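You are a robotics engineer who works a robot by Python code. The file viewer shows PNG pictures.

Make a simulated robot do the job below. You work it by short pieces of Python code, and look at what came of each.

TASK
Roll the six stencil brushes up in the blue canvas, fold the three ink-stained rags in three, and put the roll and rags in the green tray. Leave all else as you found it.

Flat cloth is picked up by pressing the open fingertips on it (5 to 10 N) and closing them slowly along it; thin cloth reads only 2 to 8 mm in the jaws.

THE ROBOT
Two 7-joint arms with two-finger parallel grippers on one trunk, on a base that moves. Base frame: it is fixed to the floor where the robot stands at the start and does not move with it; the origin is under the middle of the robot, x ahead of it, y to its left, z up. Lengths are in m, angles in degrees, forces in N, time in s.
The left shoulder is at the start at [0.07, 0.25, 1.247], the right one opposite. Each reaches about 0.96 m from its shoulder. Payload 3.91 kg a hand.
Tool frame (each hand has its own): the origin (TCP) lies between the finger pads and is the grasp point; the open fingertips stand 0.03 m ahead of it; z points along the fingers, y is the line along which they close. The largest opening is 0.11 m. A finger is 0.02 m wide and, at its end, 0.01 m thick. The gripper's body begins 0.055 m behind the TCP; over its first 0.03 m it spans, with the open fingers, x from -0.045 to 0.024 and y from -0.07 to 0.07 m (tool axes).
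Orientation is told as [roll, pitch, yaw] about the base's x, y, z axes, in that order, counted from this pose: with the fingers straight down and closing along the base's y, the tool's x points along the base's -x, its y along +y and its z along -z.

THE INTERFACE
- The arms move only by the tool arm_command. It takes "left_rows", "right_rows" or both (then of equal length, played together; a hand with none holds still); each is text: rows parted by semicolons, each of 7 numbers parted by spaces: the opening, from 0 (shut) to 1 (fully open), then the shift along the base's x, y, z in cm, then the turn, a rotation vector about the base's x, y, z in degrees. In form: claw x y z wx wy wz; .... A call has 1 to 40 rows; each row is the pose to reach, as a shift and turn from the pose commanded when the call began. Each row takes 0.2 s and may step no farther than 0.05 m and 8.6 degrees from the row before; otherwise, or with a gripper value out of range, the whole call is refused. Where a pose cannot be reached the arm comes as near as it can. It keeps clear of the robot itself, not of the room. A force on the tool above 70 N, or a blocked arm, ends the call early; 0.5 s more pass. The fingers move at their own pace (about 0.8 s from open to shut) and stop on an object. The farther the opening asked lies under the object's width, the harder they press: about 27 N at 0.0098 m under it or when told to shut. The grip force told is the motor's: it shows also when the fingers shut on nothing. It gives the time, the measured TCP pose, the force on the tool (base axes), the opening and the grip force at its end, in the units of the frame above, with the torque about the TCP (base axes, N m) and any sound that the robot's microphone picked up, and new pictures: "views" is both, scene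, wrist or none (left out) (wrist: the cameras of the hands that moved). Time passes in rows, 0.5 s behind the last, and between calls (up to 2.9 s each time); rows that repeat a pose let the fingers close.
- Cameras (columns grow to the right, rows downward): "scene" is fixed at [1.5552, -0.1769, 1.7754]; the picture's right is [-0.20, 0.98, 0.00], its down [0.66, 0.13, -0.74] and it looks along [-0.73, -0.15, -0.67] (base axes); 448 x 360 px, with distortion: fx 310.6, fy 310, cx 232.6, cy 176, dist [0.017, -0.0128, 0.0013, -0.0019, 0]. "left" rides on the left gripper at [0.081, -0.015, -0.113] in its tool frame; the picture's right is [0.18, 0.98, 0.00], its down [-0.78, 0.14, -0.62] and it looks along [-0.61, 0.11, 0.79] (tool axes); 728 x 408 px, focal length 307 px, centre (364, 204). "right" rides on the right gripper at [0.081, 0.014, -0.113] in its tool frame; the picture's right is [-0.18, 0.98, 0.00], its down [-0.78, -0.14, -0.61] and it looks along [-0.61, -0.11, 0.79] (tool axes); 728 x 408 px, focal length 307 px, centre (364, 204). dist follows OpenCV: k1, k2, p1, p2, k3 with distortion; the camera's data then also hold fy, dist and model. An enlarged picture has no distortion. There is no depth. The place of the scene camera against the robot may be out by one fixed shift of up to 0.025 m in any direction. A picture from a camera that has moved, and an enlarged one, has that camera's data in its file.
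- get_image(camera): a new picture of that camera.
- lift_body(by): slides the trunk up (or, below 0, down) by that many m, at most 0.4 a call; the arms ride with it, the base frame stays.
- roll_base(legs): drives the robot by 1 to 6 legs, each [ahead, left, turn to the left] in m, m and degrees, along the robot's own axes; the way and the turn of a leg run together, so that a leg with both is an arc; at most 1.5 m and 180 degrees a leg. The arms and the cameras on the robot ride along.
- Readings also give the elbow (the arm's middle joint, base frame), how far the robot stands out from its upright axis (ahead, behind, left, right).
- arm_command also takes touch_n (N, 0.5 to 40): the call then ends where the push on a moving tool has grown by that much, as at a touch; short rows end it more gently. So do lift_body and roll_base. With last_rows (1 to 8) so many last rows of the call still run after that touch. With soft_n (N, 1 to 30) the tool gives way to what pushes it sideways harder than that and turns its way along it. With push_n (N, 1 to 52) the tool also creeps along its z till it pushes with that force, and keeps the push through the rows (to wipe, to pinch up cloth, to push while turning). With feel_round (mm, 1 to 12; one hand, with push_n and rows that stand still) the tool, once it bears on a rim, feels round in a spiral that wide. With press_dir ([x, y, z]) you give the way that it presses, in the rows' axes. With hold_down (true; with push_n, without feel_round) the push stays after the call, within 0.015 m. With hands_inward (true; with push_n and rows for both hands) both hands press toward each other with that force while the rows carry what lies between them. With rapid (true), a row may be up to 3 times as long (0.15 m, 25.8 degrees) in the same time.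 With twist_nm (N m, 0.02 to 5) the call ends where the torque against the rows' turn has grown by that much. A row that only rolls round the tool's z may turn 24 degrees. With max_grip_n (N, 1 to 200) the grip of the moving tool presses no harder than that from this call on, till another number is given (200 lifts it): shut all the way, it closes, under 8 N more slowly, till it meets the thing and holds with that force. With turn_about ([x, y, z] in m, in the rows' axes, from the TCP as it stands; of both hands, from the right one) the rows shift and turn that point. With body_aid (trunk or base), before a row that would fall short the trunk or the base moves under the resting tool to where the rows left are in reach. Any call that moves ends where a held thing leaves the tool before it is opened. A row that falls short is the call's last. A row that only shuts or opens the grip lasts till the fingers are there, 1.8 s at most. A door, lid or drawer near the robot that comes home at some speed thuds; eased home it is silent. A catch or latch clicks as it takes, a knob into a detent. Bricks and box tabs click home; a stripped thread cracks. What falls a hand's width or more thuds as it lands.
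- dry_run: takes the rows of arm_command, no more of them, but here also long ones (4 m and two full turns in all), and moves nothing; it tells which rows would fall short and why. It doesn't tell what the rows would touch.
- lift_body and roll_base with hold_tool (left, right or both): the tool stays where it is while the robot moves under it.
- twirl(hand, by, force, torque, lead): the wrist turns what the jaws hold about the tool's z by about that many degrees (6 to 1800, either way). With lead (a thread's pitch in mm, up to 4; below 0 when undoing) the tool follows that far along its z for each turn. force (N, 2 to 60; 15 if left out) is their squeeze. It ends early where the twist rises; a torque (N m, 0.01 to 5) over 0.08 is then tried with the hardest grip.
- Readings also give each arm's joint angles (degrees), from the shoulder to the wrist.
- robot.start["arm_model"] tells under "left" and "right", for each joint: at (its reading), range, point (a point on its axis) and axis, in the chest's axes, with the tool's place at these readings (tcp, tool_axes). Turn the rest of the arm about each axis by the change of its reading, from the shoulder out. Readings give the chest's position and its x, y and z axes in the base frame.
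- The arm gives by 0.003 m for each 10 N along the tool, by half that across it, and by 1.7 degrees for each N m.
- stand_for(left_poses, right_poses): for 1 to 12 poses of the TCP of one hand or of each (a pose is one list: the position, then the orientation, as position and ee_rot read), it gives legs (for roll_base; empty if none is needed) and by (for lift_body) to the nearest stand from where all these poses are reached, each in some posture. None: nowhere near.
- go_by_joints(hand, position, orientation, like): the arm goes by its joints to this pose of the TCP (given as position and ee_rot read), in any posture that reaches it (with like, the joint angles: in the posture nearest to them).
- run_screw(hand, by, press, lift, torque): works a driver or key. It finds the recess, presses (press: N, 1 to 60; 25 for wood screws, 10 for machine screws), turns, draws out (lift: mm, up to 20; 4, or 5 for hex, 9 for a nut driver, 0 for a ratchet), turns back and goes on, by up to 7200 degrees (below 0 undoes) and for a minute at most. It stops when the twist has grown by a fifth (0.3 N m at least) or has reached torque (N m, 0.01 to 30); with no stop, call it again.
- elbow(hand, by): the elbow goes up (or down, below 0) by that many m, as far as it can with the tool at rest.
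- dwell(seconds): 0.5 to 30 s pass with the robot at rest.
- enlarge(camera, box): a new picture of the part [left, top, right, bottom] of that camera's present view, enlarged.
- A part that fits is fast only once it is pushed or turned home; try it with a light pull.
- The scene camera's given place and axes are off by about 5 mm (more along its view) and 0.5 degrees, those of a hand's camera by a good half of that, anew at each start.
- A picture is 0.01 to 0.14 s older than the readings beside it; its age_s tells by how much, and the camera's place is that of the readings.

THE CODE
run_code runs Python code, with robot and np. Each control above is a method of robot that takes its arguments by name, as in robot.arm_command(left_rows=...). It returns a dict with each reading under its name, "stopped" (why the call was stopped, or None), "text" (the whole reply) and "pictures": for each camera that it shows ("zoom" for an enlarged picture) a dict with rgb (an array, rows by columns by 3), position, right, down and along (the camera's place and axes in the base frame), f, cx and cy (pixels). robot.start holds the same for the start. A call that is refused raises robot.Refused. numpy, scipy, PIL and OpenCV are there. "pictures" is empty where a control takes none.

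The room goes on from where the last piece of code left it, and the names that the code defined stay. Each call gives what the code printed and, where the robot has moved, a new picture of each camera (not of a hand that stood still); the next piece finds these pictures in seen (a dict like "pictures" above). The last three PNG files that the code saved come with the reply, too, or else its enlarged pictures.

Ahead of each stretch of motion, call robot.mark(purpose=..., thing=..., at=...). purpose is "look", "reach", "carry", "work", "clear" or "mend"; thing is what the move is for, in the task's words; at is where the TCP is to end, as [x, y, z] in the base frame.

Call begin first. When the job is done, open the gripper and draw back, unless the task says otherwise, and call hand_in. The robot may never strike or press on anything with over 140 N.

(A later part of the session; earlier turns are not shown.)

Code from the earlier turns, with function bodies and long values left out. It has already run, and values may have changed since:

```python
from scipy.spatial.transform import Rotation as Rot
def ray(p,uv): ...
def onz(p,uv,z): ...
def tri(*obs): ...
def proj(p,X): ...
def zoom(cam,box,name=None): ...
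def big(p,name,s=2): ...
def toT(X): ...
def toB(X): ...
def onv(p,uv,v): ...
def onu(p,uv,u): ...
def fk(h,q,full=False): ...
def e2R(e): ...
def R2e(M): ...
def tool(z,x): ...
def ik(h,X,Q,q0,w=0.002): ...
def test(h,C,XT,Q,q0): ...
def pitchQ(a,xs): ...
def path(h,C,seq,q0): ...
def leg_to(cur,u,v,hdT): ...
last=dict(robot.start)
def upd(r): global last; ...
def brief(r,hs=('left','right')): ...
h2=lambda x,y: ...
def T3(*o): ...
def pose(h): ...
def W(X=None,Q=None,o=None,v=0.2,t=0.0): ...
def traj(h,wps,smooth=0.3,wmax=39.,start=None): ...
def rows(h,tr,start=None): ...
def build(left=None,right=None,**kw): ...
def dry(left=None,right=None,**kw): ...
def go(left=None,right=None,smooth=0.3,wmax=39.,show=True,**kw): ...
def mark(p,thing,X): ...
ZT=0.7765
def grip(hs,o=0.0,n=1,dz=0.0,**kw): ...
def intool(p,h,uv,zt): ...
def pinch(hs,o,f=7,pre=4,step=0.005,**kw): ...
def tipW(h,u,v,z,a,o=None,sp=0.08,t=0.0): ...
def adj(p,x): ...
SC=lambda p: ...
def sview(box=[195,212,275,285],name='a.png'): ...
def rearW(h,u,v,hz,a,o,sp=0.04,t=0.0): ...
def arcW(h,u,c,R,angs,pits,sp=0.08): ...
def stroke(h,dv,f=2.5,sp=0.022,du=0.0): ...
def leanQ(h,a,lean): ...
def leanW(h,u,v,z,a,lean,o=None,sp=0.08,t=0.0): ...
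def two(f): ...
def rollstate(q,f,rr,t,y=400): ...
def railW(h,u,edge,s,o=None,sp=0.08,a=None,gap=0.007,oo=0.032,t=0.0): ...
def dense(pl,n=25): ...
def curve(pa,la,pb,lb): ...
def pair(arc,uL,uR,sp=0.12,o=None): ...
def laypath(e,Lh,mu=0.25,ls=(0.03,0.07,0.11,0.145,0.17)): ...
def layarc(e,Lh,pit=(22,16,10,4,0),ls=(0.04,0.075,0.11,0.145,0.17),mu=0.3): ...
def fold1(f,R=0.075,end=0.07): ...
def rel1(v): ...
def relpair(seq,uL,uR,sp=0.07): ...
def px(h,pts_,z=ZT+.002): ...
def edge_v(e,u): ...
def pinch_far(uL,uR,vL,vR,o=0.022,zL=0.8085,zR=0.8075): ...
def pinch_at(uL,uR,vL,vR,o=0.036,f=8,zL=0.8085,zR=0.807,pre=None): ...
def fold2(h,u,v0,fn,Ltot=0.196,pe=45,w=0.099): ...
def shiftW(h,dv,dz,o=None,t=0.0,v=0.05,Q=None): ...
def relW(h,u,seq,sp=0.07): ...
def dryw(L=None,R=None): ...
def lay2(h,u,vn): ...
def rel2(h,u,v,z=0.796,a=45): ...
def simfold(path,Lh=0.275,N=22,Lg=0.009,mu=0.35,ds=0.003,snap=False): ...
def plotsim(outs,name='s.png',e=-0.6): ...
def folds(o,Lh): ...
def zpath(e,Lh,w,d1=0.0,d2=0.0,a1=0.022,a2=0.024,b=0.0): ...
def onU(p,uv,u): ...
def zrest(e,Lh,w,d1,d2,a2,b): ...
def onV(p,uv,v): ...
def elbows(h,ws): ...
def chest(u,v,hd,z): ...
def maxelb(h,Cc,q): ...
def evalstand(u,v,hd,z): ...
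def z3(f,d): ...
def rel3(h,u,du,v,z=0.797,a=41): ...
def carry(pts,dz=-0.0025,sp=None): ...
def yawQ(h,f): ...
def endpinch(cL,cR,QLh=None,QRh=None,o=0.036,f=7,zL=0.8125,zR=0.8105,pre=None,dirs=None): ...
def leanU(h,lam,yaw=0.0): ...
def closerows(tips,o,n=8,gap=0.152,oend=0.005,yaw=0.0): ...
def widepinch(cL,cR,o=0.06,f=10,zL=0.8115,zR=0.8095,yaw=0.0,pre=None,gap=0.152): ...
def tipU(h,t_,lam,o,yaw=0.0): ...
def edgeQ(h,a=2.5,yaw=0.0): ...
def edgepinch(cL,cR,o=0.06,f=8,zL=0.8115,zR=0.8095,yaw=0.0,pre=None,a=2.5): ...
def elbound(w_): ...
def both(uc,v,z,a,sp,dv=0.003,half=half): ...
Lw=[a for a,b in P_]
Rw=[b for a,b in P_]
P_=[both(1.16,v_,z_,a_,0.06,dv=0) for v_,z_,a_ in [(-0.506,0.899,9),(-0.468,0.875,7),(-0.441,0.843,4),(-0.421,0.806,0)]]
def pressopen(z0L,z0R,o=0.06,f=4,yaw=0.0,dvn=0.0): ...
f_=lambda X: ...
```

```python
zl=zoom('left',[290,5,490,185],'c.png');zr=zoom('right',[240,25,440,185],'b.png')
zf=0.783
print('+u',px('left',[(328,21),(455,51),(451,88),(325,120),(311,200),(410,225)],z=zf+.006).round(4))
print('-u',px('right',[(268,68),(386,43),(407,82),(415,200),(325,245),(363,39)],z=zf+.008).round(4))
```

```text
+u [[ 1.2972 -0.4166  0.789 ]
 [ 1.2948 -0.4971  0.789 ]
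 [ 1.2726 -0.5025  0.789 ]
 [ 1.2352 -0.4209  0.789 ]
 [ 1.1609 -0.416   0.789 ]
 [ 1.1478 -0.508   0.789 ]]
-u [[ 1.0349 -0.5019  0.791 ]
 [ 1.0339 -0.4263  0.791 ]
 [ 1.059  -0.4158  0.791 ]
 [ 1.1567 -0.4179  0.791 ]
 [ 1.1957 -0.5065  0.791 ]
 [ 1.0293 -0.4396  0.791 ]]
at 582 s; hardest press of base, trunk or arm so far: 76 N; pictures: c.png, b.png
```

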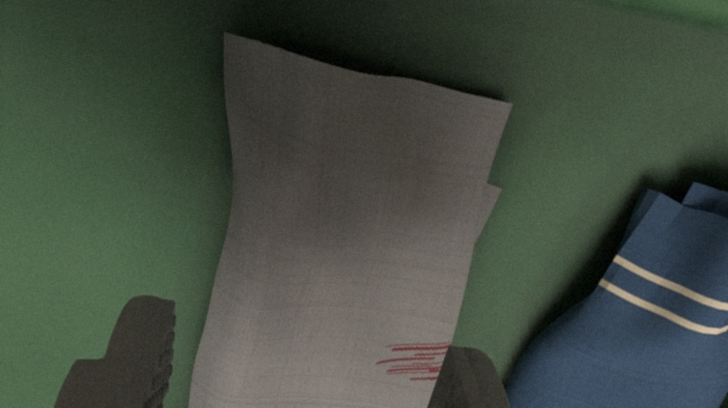

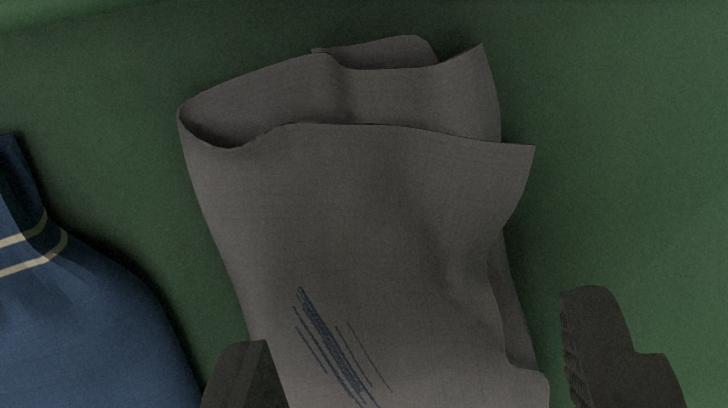

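```python
mark('mend','ink-stained rag (grey)',[1.167,-0.46,0.816])
edgepinch((1.268,-0.436),(1.066,-0.436),o=0.054,f=7,zL=0.818,zR=0.816,a=1.5)
XL,XR=pose('left')[0],pose('right')[0]
f_=lambda X:[W(X+[0,0,0.005],None,0.0,t=0.6),W(X+[0,-0.003,0.04],v=0.05),W(X+[0,-0.01,0.11],v=0.07)]
mark('mend','ink-stained rag (grey)',[1.167,-0.47,0.925])
go(f_(XL),f_(XR));print(toT(last['left_elbow']))
zl=zoom('left',[300,30,460,190],'c.png');zr=zoom('right',[270,20,430,180],'b.png');pt=sview([165,270,285,360])
```

```text
t 587.4 stopped: None []
  left [ 1.2674 -0.4601  0.8155] rot [1.8, -0.1, -169.6] F [-0.1  2.2  7.3] open 0.0072 grip 11.3 q [  91.   56. -106.   90.   90.  -73.  -75.]
  right [ 1.0662 -0.4596  0.8132] rot [-1.6, -0.4, 11.1] F [-0.7  0.8  6.6] open 0.0099 grip 26.5 q [ 78. -11. -90.  65.  77. -86.   4.]
t 590.7 stopped: None []
  left [ 1.2682 -0.4702  0.9222] rot [1.7, 0.2, -169.6] F [-0.3  0.1 -0.3] open 0.0038 grip 26.9 q [ 100.   56. -103.   90.   95.  -84.  -75.]
  right [ 1.0655 -0.4704  0.9197] rot [-1.6, -0.3, 11.1] F [-0.  -0.7  0.2] open 0.0091 grip 24.0 q [ 86. -10. -84.  67.  82. -95.   4.]
[ 1.3401 -0.0987  1.1451]
at 591 s; hardest press of base, trunk or arm so far: 76 N; pictures: scene, right, left, c.png, b.png, a.png
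```

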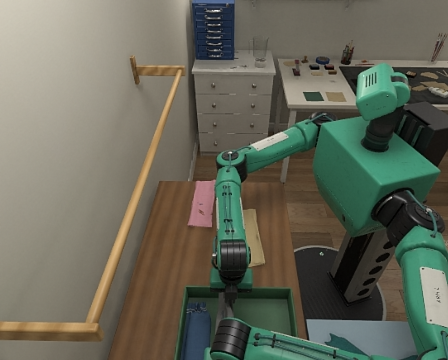

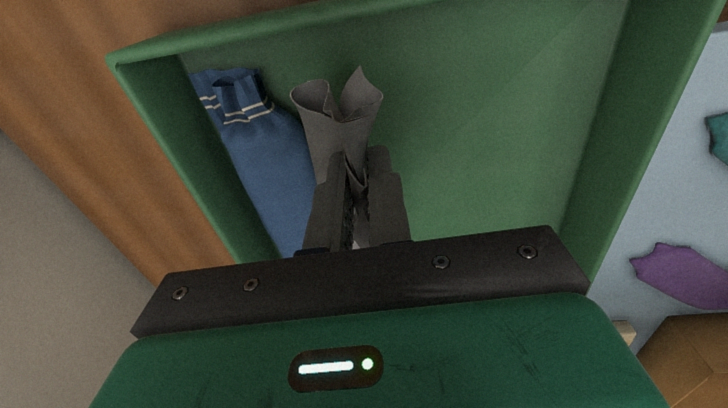

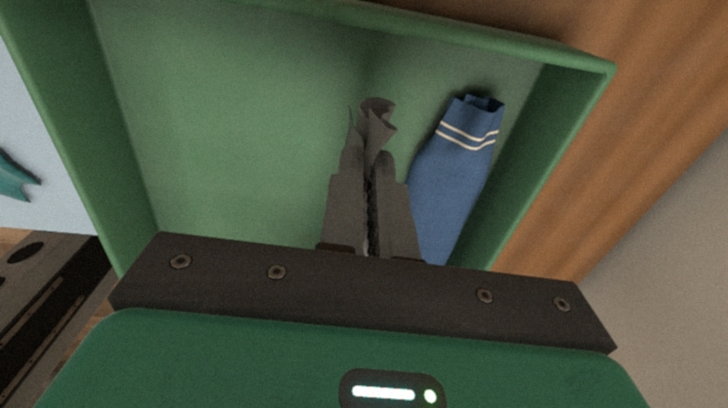

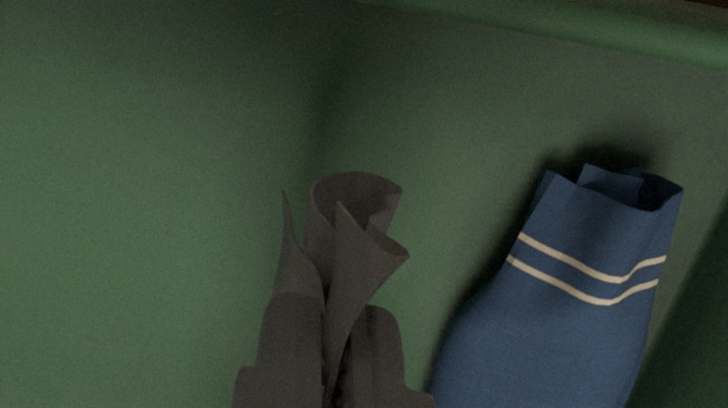

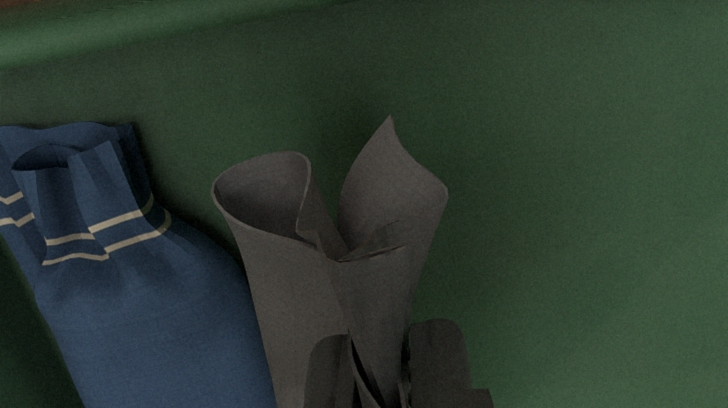

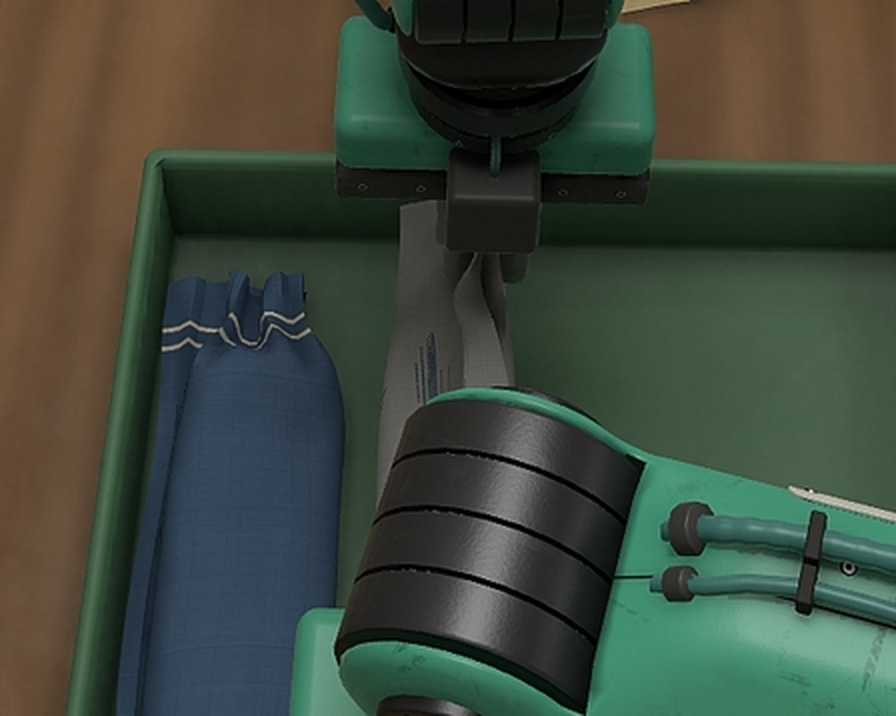

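```python
hf=0.1013;uc=1.1668
P_=[both(uc,v_,z_,a_,s_,dv=0,half=hf) for v_,z_,a_,s_ in [(-0.555,0.888,15,0.09),(-0.558,0.868,22,0.06),(-0.50,0.841,22,0.06),(-0.45,0.821,16,0.06),(-0.415,0.807,2,0.05)]]
Lw=[a for a,b in P_];Rw=[b for a,b in P_]
r=dry(Lw,Rw)
if 'every row' in r['text']:
    mark('mend','ink-stained rag (grey)',[uc,-0.415,0.837])
    go(Lw,Rw,smooth=0.3);print(toT(last['left_elbow']))
    zl=zoom('left',[280,30,520,230],'c.png');zr=zoom('right',[220,20,460,220],'b.png');pt=sview([165,270,285,360])
```

```text
21 rows: every row is in reach
t 595.7 stopped: None []
  left [ 1.268  -0.4142  0.8379] rot [1.8, -0.1, -169.2] F [ 0.7 -0.2 -0.2] open 0.0038 grip 27.0 q [  92.   64. -105.   99.   88.  -76.  -72.]
  right [ 1.0655 -0.4135  0.8361] rot [-2.2, 0.1, 10.8] F [-0.1 -0.5  0.6] open 0.0091 grip 24.4 q [ 79. -12. -90.  73.  77. -90.  12.]
[ 1.3538 -0.0548  1.1111]
at 596 s; hardest press of base, trunk or arm so far: 76 N; pictures: scene, right, left, c.png, b.png, a.png
```

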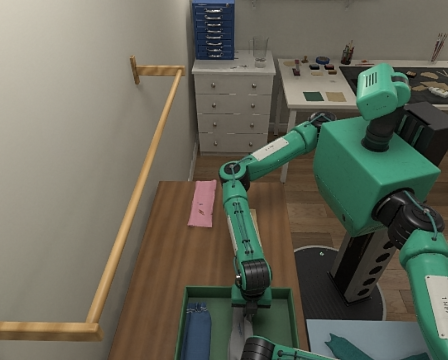

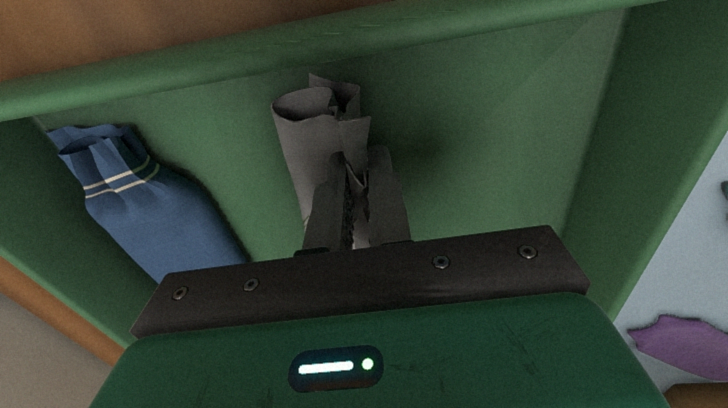

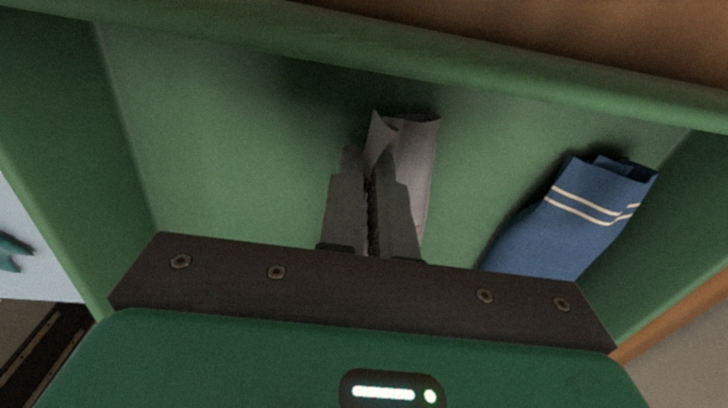

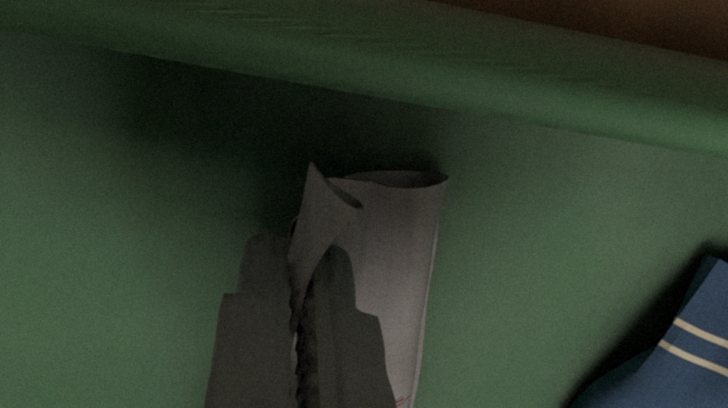

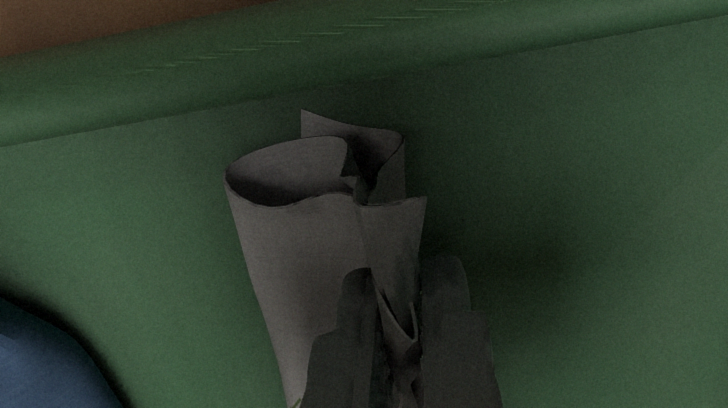

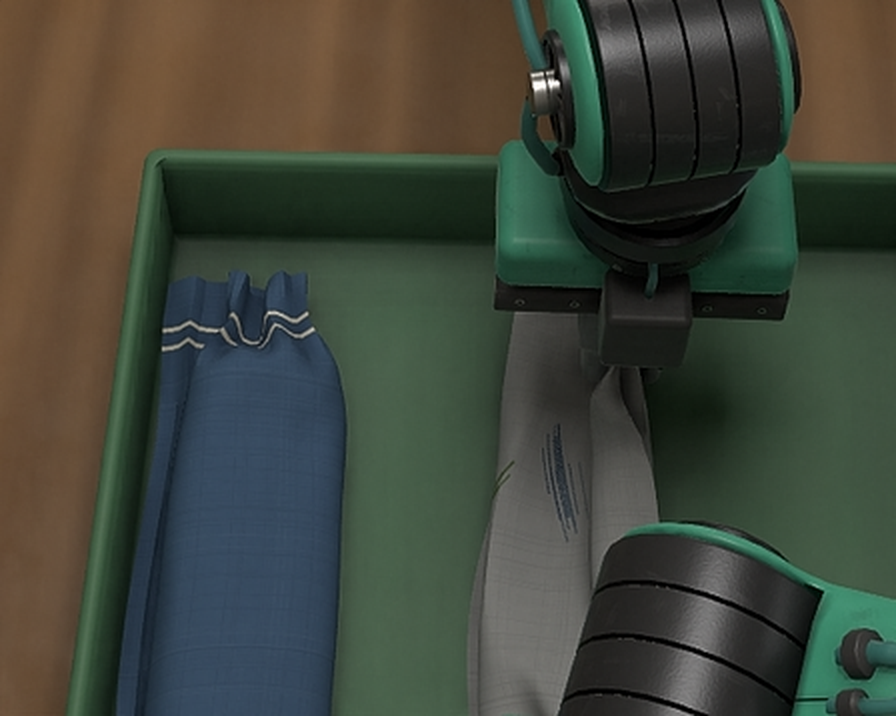

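```python
mark('mend','ink-stained rag (grey)',[uc,-0.44,0.816])
pressopen(0.8205,0.8185,o=0.062,dvn=0.003)
mark('clear','ink-stained rag (grey)',[uc,-0.44,0.89])
f_=lambda X:[W(X+[0,0,0.015],t=0.4),W(X+[0,0,0.075],v=0.09)]
go(f_(pose('left')[0]),f_(pose('right')[0]));pt=sview([165,270,285,360])
zl=zoom('left',[290,25,490,205],'c.png');zr=zoom('right',[240,25,440,205],'b.png')
```

```text
t 600.0 stopped: None []
  left [ 1.2673 -0.4393  0.8187] rot [0.0, 0.0, -169.1] F [0.4 0.1 0. ] open 0.0623 grip 0.1 q [  91.   59. -106.   93.   90.  -75.  -73.]
  right [ 1.0656 -0.4383  0.8175] rot [0.2, 0.1, 10.7] F [-0.2 -0.7  0.4] open 0.0616 grip 0.1 q [ 78. -11. -89.  68.  77. -88.   7.]
t 601.9 stopped: None []
  left [ 1.2676 -0.4386  0.8941] rot [0.0, 0.0, -169.1] F [ 0.5 -0.1 -0.4] open 0.0623 grip 0.1 q [  97.   60. -103.   95.   93.  -83.  -74.]
  right [ 1.0656 -0.439   0.8926] rot [0.2, 0.1, 10.7] F [-0.4 -0.6  0.3] open 0.0616 grip 0.1 q [ 82. -11. -84.  70.  80. -94.   8.]
at 602 s; hardest press of base, trunk or arm so far: 76 N; pictures: scene, right, left, a.png, c.png, b.png
```

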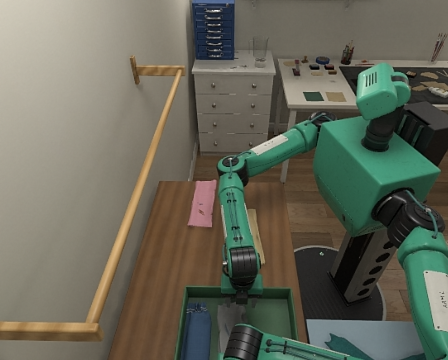

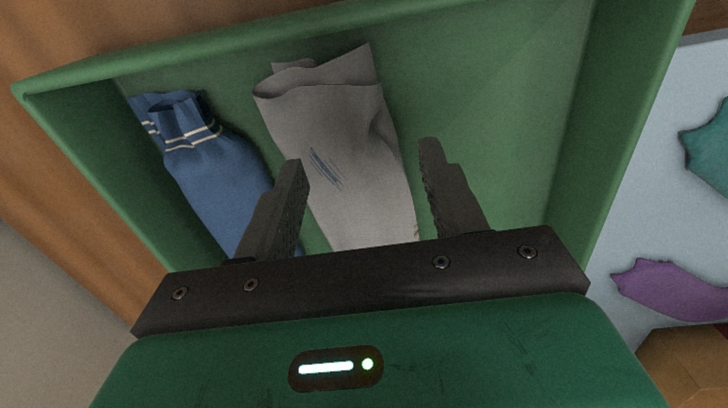

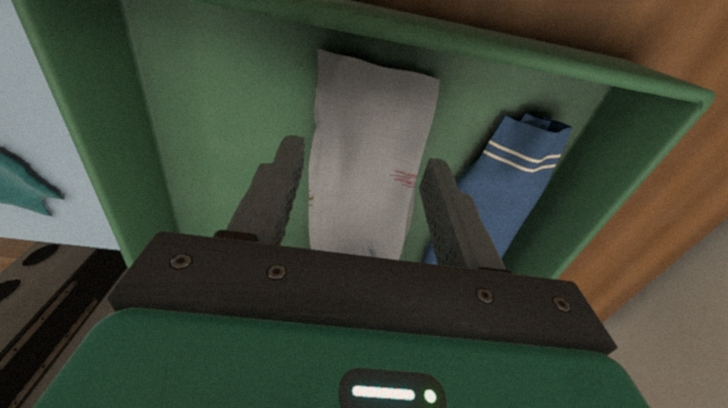

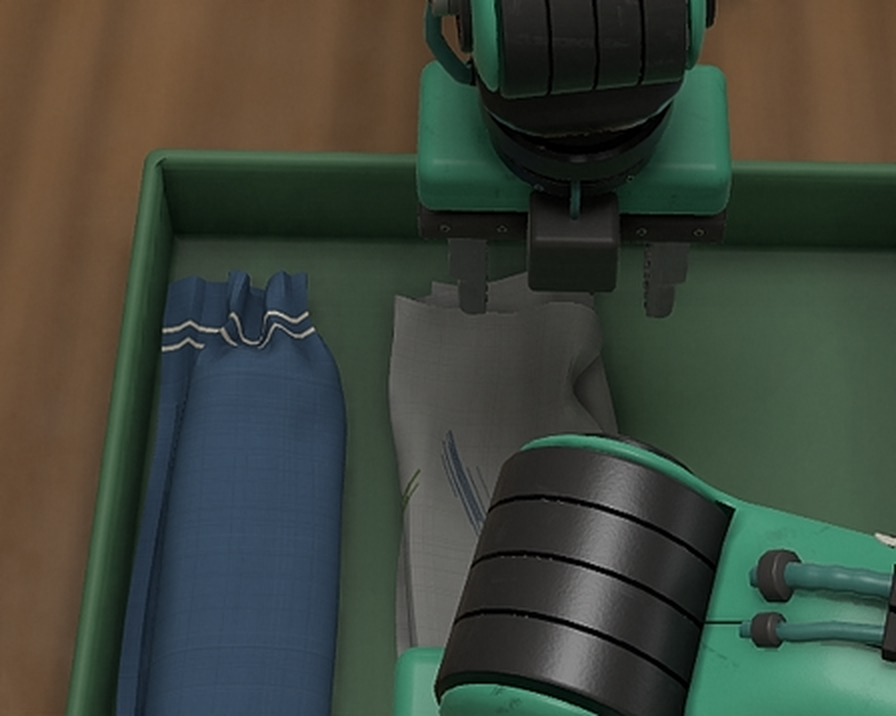

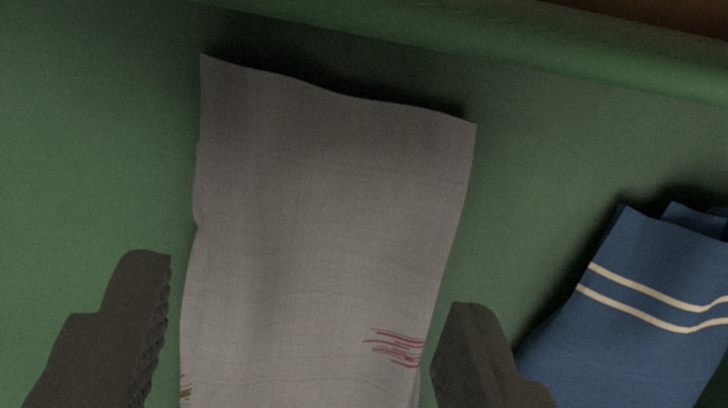

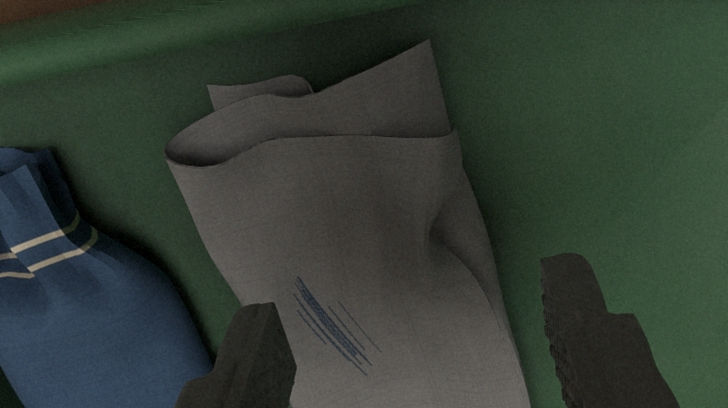

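```python
print('+u',px('left',[(318,50),(440,79),(314,135),(308,200),(418,190),(403,255)],z=zf+.006).round(4))
print('-u',px('right',[(252,95),(370,43),(383,85),(272,63),(419,235),(335,250)],z=zf+.006).round(4))
pp=sview([175,170,275,275])
```

```text
+u [[ 1.3006 -0.4028  0.789 ]
 [ 1.2974 -0.4865  0.789 ]
 [ 1.2406 -0.405   0.789 ]
 [ 1.177  -0.4048  0.789 ]
 [ 1.205  -0.4982  0.789 ]
 [ 1.1228 -0.5065  0.789 ]]
-u [[ 1.042  -0.5133  0.789 ]
 [ 1.0248 -0.4267  0.789 ]
 [ 1.0519 -0.4223  0.789 ]
 [ 1.0247 -0.492   0.789 ]
 [ 1.1985 -0.4083  0.789 ]
 [ 1.2038 -0.4933  0.789 ]]
at 602 s; hardest press of base, trunk or arm so far: 76 N; pictures: a.png
```

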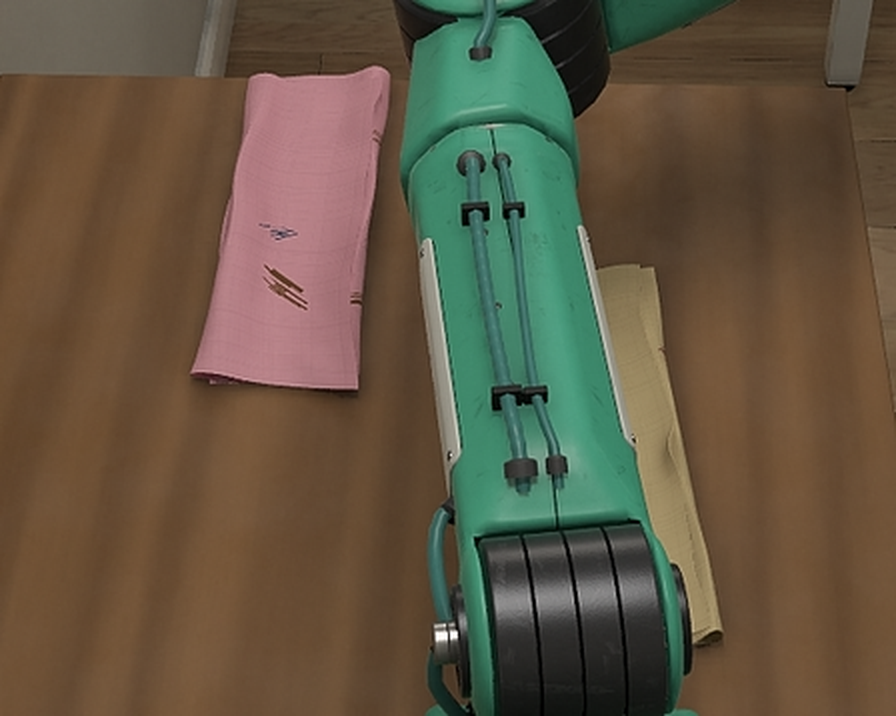

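```python
for q in [(388,70),(380,170),(365,280),(359,390),(250,76),(222,240),(192,375)]: print(toT(onz(pp,h2(*q),ZT+.007)).round(4))
Lw=[W([1.22,-0.45,0.925],v=0.12),W([0.85,-0.53,0.925],v=0.22),W([0.70,-0.565,0.885],v=0.16),W([0.682,-0.57,0.85],edgeQ('left'),0.058,v=0.08)]
Rw=[W([1.018,-0.45,0.923],v=0.12),W([0.645,-0.53,0.923],v=0.22),W([0.494,-0.565,0.883],v=0.16),W([0.475,-0.57,0.848],edgeQ('right'),0.058,v=0.08)]
r=dry(Lw,Rw);dryw(Lw+[W([0.682,-0.60,0.805],edgeQ('left')),W([0.69,-0.59,0.90],edgeQ('left'))],Rw+[W([0.475,-0.60,0.803],edgeQ('right')),W([0.483,-0.59,0.90],edgeQ('right'))])
if 'every row' in r['text']:
    mark('reach','ink-stained rag (pink)',[0.578,-0.57,0.81]);go(Lw,Rw)
    pt=sview([165,270,305,360])
```

```text
[ 0.4356 -0.5471  0.7835]
[ 0.5317 -0.5473  0.7835]
[ 0.6272 -0.5514  0.7835]
[ 0.7133 -0.5498  0.7835]
[ 0.4432 -0.641   0.7835]
[ 0.5952 -0.6434  0.7835]
[ 0.7037 -0.6493  0.7835]
21 rows: every row is in reach
every row is in reach
t 607.1 stopped: None []
  left [ 0.6826 -0.5706  0.8495] rot [2.1, 0.4, -169.0] F [ 0.5 -0.4  0.1] open 0.0593 grip 0.0 q [  91.  -10. -102.   71.   92.  -78.  -27.]
  right [ 0.4754 -0.5705  0.8478] rot [-2.3, -0.1, 10.7] F [-0.2 -0.5  0.7] open 0.0585 grip 0.0 q [ 72.  74. -80. 117.  80. -84. -29.]
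at 607 s; hardest press of base, trunk or arm so far: 76 N; pictures: scene, right, left, a.png
```

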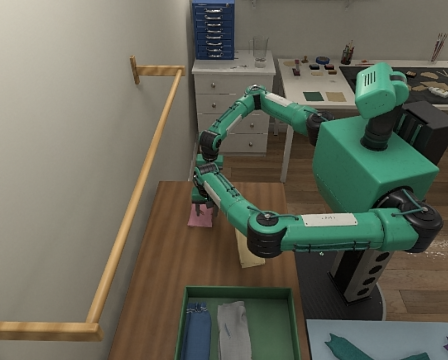

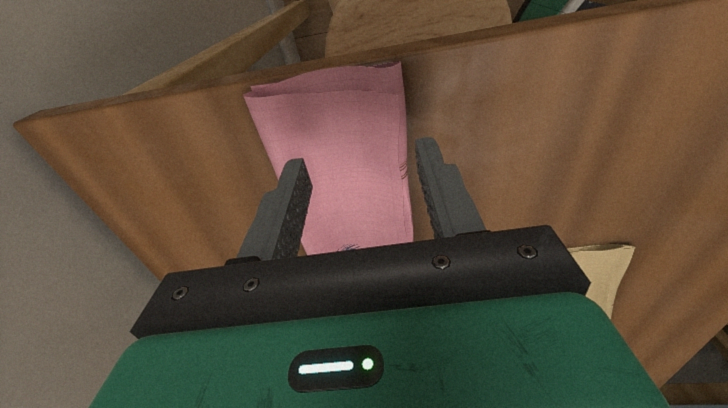

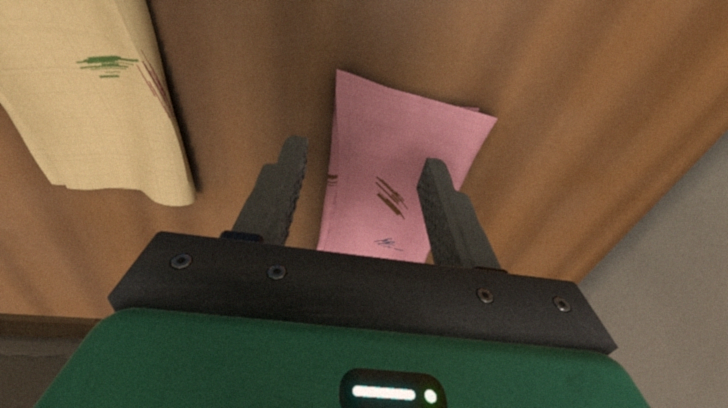

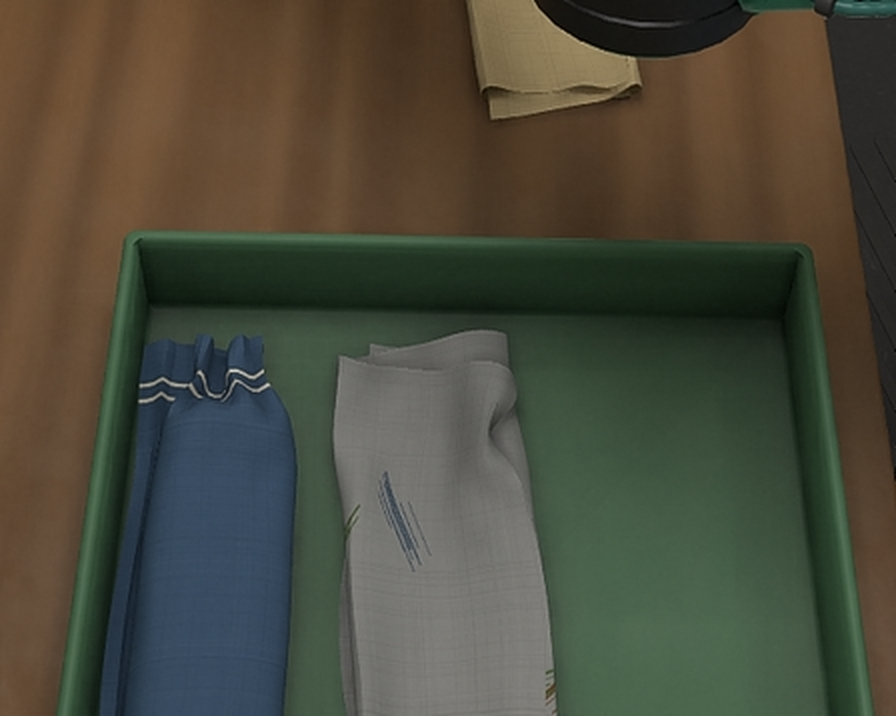

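```python
nl=px('left',[(337,69),(332,130),(327,180),(318,245)],z=ZT+.006);nr=px('right',[(401,62),(405,100),(408,170),(413,240)],z=ZT+.006);print(nl.round(4),nr.round(4))
vL=np.interp(0.682,nl[::-1,0],nl[::-1,1]);vR=np.interp(0.475,nr[:,0],nr[:,1]);print(vL,vR)
o=0.054
mark('reach','ink-stained rag (pink)',[0.578,-0.594,0.808])
edgepinch((0.682,vL+0.006-o/2),(0.475,vR+0.006-o/2),o=o,f=7,a=2.0)
XL,XR=pose('left')[0],pose('right')[0]
f_=lambda X:[W(X+[0,0,0.005],None,0.0,t=0.6),W(X+[0.003,-0.003,0.04],v=0.05),W(X+[0.02,0.0,0.10],v=0.07)]
mark('carry','ink-stained rag (pink)',[0.6,-0.594,0.91])
go(f_(XL),f_(XR))
zl=zoom('left',[300,30,460,190],'c.png');zr=zoom('right',[270,20,430,180],'b.png');pp=sview([180,185,240,245])
```

```text
[[ 0.717  -0.5518  0.7825]
 [ 0.6808 -0.5533  0.7825]
 [ 0.6432 -0.5543  0.7825]
 [ 0.5785 -0.5539  0.7825]] [[ 0.4398 -0.5457  0.7825]
 [ 0.4606 -0.5456  0.7825]
 [ 0.5084 -0.5483  0.7825]
 [ 0.5754 -0.5505  0.7825]]
-0.5532984515084624 -0.5464370368759537
t 612.1 stopped: None []
  left [ 0.681  -0.5975  0.8092] rot [1.6, -0.4, -169.4] F [0.3 1.1 7.3] open 0.0095 grip 26.0 q [  86.  -13. -102.   61.   91.  -77.  -33.]
  right [ 0.4753 -0.5912  0.8073] rot [-2.1, 0.3, 10.8] F [0.4 1.6 7. ] open 0.0049 grip 5.3 q [ 68.  71. -81. 112.  77. -81. -31.]
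t 615.2 stopped: None []
  left [ 0.7014 -0.5991  0.9064] rot [1.5, -0.5, -169.4] F [ 0.5 -0.1  0. ] open 0.0087 grip 24.5 q [ 94.  -9. -97.  66.  95. -83. -33.]
  right [ 0.4949 -0.5917  0.9041] rot [-1.9, 0.3, 10.7] F [ 0.1 -0.5  0.5] open 0.0027 grip 27.3 q [ 77.  70. -76. 114.  84. -93. -28.]
at 616 s; hardest press of base, trunk or arm so far: 76 N; pictures: scene, right, left, c.png, b.png, a.png
```

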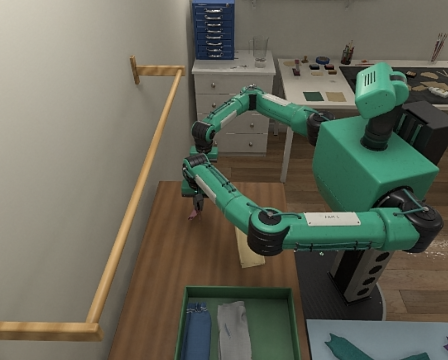

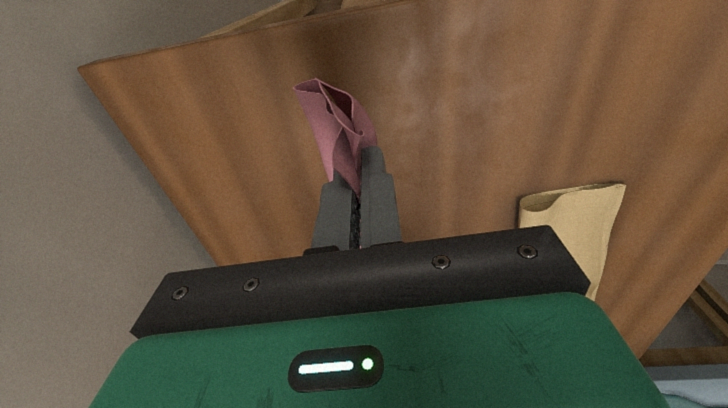

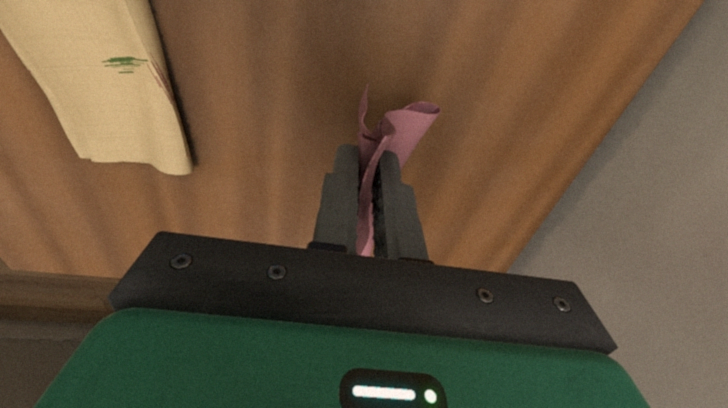

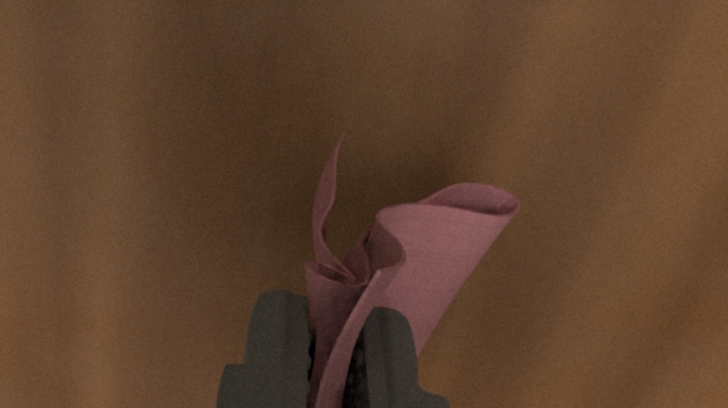

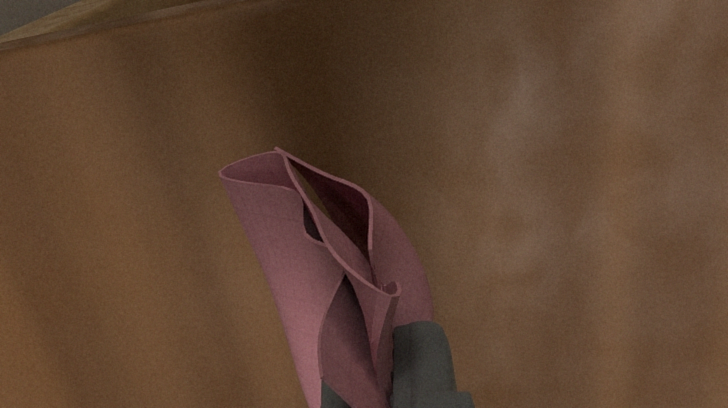

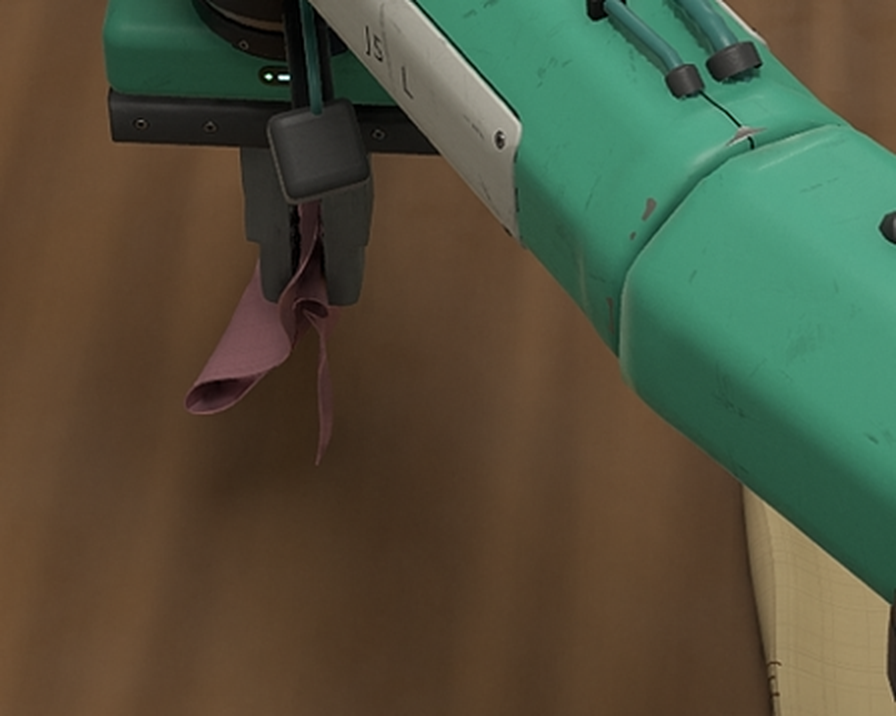

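```python
print('bottom corner',T3((zl,(345,132)),(pp,h2(318,465))),'fold',T3((zl,(519,204)),(pp,h2(187,407))),'hem',T3((zl,(379,270)),(pp,h2(282,305))),'tips z',pose('left')[0][2]-0.03)
hf=0.1033;uc=1.163
P_=[both(u_,v_,z_,a_,s_,dv=d_,half=hf) for u_,v_,z_,a_,s_,d_ in [(0.68,-0.57,0.915,5,0.12,-0.003),(0.85,-0.52,0.935,10,0.17,-0.002),(1.10,-0.465,0.935,16,0.17,0),(uc,-0.455,0.915,19,0.09,0),(uc,-0.452,0.872,20,0.07,0)]]
P2_=[both(uc,v_,z_,a_,s_,dv=0,half=hf) for v_,z_,a_,s_ in [(-0.44,0.86,20,0.06),(-0.39,0.841,18,0.06),(-0.345,0.822,11,0.06),(-0.314,0.808,2,0.05)]]
dry([a for a,b in P_],[b for a,b in P_],smooth=0.6);dryw([a for a,b in P_+P2_],[b for a,b in P_+P2_]);print([elbound(a) for a,b in P_[2:]+P2_])
```

```text
bottom corner (array([ 0.725 , -0.6005,  0.8165]), [0.0023, 0.0023]) fold (array([ 0.7258, -0.6398,  0.847 ]), [0.0017, 0.0017]) hem (array([ 0.7279, -0.6039,  0.898 ]), [0.0002, 0.0002]) tips z 0.8764
27 rows: every row is in reach
every row is in reach
[(array([ 1.354, -0.067,  1.121]), np.float64(1.907), array([ 1.23 , -0.112,  1.374])), (array([ 1.361, -0.026,  1.101]), np.float64(1.908), array([ 1.245, -0.101,  1.364])), (array([ 1.361, -0.019,  1.084]), np.float64(1.898), array([ 1.255, -0.117,  1.344])), (array([ 1.362, -0.007,  1.08 ]), np.float64(1.898), array([ 1.258, -0.115,  1.341])), (array([1.363, 0.034, 1.081]), np.float64(1.904), array([ 1.263, -0.097,  1.345])), (array([1.363, 0.052, 1.083]), np.float64(1.905), array([ 1.266, -0.092,  1.343])), (array([1.363, 0.047, 1.083]), np.float64(1.9), array([ 1.269, -0.099,  1.336]))]
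at 616 s; hardest press of base, trunk or arm so far: 76 N; pictures: scene
```

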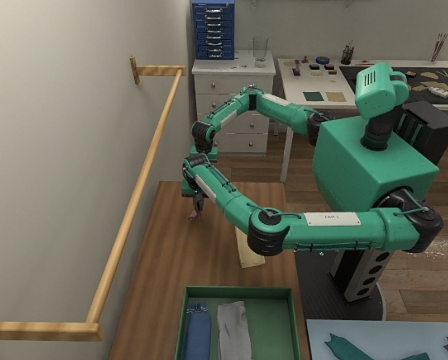

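```python
mark('carry','ink-stained rag (pink)',[uc,-0.314,0.838])
go([a for a,b in P_],[b for a,b in P_],smooth=0.6,show=False);print(last['stopped'],toT(last['left_elbow']))
if not last['stopped']:
    go([a for a,b in P2_],[b for a,b in P2_],smooth=0.3);print(toT(last['left_elbow']),toT(last['right_elbow']))
zl=zoom('left',[280,30,520,230],'c.png');zr=zoom('right',[220,20,460,220],'b.png');pt=sview([185,270,305,360])
```

```text
None [ 1.3599 -0.0162  1.119 ]
t 625.9 stopped: None []
  left [ 1.2659 -0.3127  0.8387] rot [1.9, 0.1, -169.2] F [-0.2  0.   0.3] open 0.0042 grip 26.3 q [  92.   78. -104.  114.   84.  -77.  -71.]
  right [ 1.0602 -0.3122  0.8375] rot [-2.4, 0.1, 10.8] F [ 0.8 -0.6  0.5] open 0.0027 grip 27.6 q [ 77. -15. -90.  83.  75. -93.  26.]
[1.3615 0.0445 1.1069] [ 0.7145 -0.4437  1.0221]
at 626 s; hardest press of base, trunk or arm so far: 76 N; pictures: scene, right, left, c.png, b.png, a.png
```

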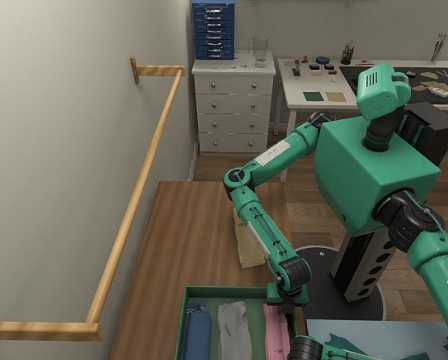

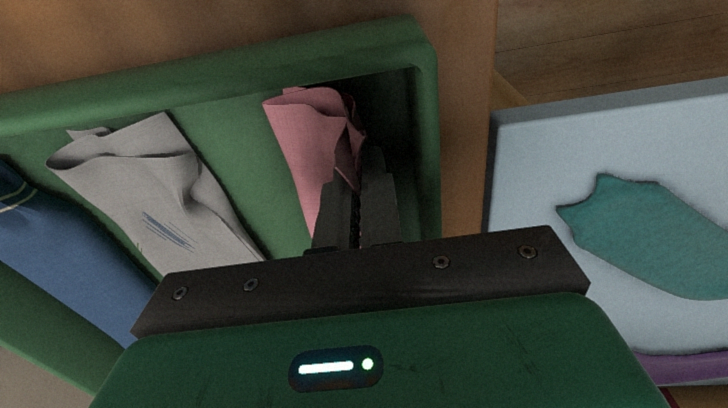

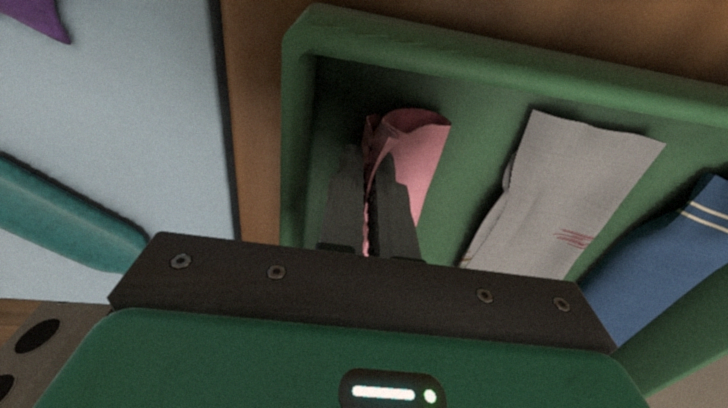

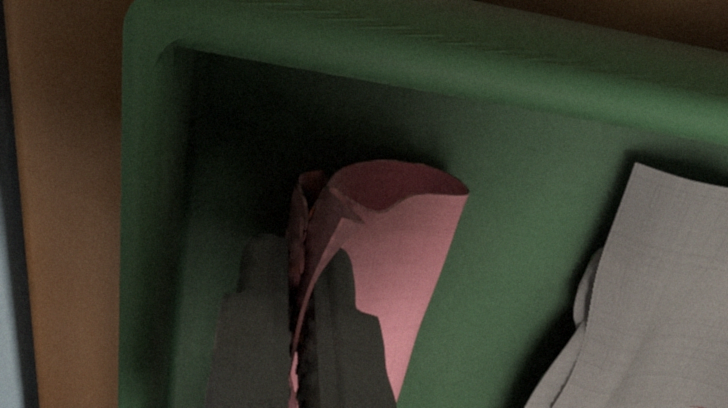

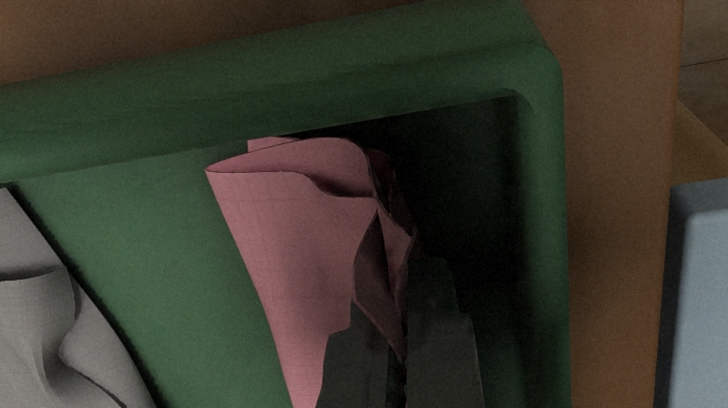

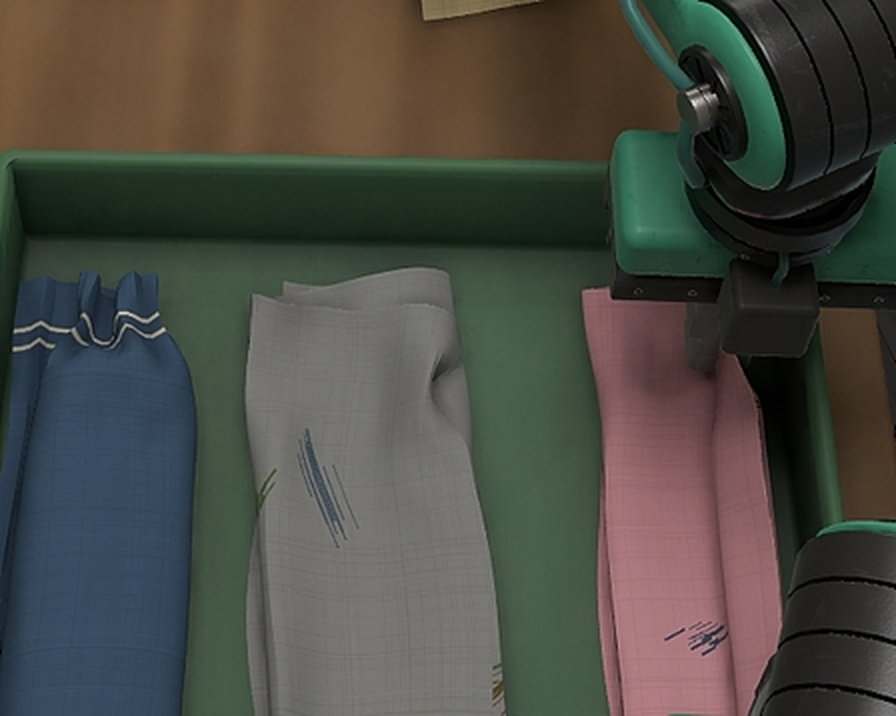

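```python
def pressopen2(zL,zR,o=0.05,f=3,a0=7,dvn=-0.002,push=True):
    tp={h:pose(h)[0]+0.03*toT(pose(h)[1][:,2]) for h in ('left','right')};z0={'left':zL,'right':zR}
    def P(h,k,n):
        f_=k/n;oo=0.004+(o-0.004)*f_;a=a0*max(0,1-f_/0.6);Q=edgeQ(h,a)
        t_=np.array([tp[h][0],tp[h][1]+dvn-(oo-0.004)/2,z0[h]]);return (t_-0.03*toT(Q[:,2]),Q,oo if k else 0.0)
    n=9
    go(*[[W(P(h,0,n)[0],P(h,0,n)[1],0.0,v=0.035)] for h in ('left','right')],show=False)
    w={h:[P(h,0,n)]*(3 if push else 1)+[P(h,k,n) for k in range(1,n+1)]+[P(h,n,n)] for h in ('left','right')}
    return go(**w,**({'push_n':f} if push else {}))
mark('work','ink-stained rag (pink)',[uc,-0.338,0.816])
pressopen2(0.7895,0.7875)
mark('clear','ink-stained rag (pink)',[uc,-0.34,0.895])
f_=lambda X:[W(X+[0,0,0.015],t=0.4),W(X+[0,-0.003,0.078],v=0.09)]
go(f_(pose('left')[0]),f_(pose('right')[0]));pt=sview([185,270,305,360])
zl=zoom('left',[290,25,490,205],'c.png');zr=zoom('right',[240,25,440,205],'b.png')
```

```text
t 630.7 stopped: None []
  left [ 1.2661 -0.3379  0.8157] rot [-0.3, 0.1, -169.3] F [0.3 0.5 1.4] open 0.0498 grip 0.1 q [  89.   72. -104.  109.   85.  -76.  -71.]
  right [ 1.0607 -0.3381  0.814 ] rot [-0.2, 0.3, 10.5] F [-0.2  0.9  3.5] open 0.0498 grip 0.0 q [ 75. -13. -90.  80.  75. -91.  21.]
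t 632.9 stopped: None []
  left [ 1.267  -0.3417  0.893 ] rot [-0.3, 0.0, -169.4] F [ 0.4 -0.1 -0.4] open 0.0498 grip 0.0 q [ 95.  74. -99. 110.  90. -86. -72.]
  right [ 1.0604 -0.3413  0.8911] rot [-0.1, 0.3, 10.5] F [-0.6 -0.4  0.3] open 0.0498 grip 0.1 q [ 80. -13. -84.  81.  79. -97.  22.]
at 633 s; hardest press of base, trunk or arm so far: 76 N; pictures: scene, right, left, a.png, c.png, b.png
```

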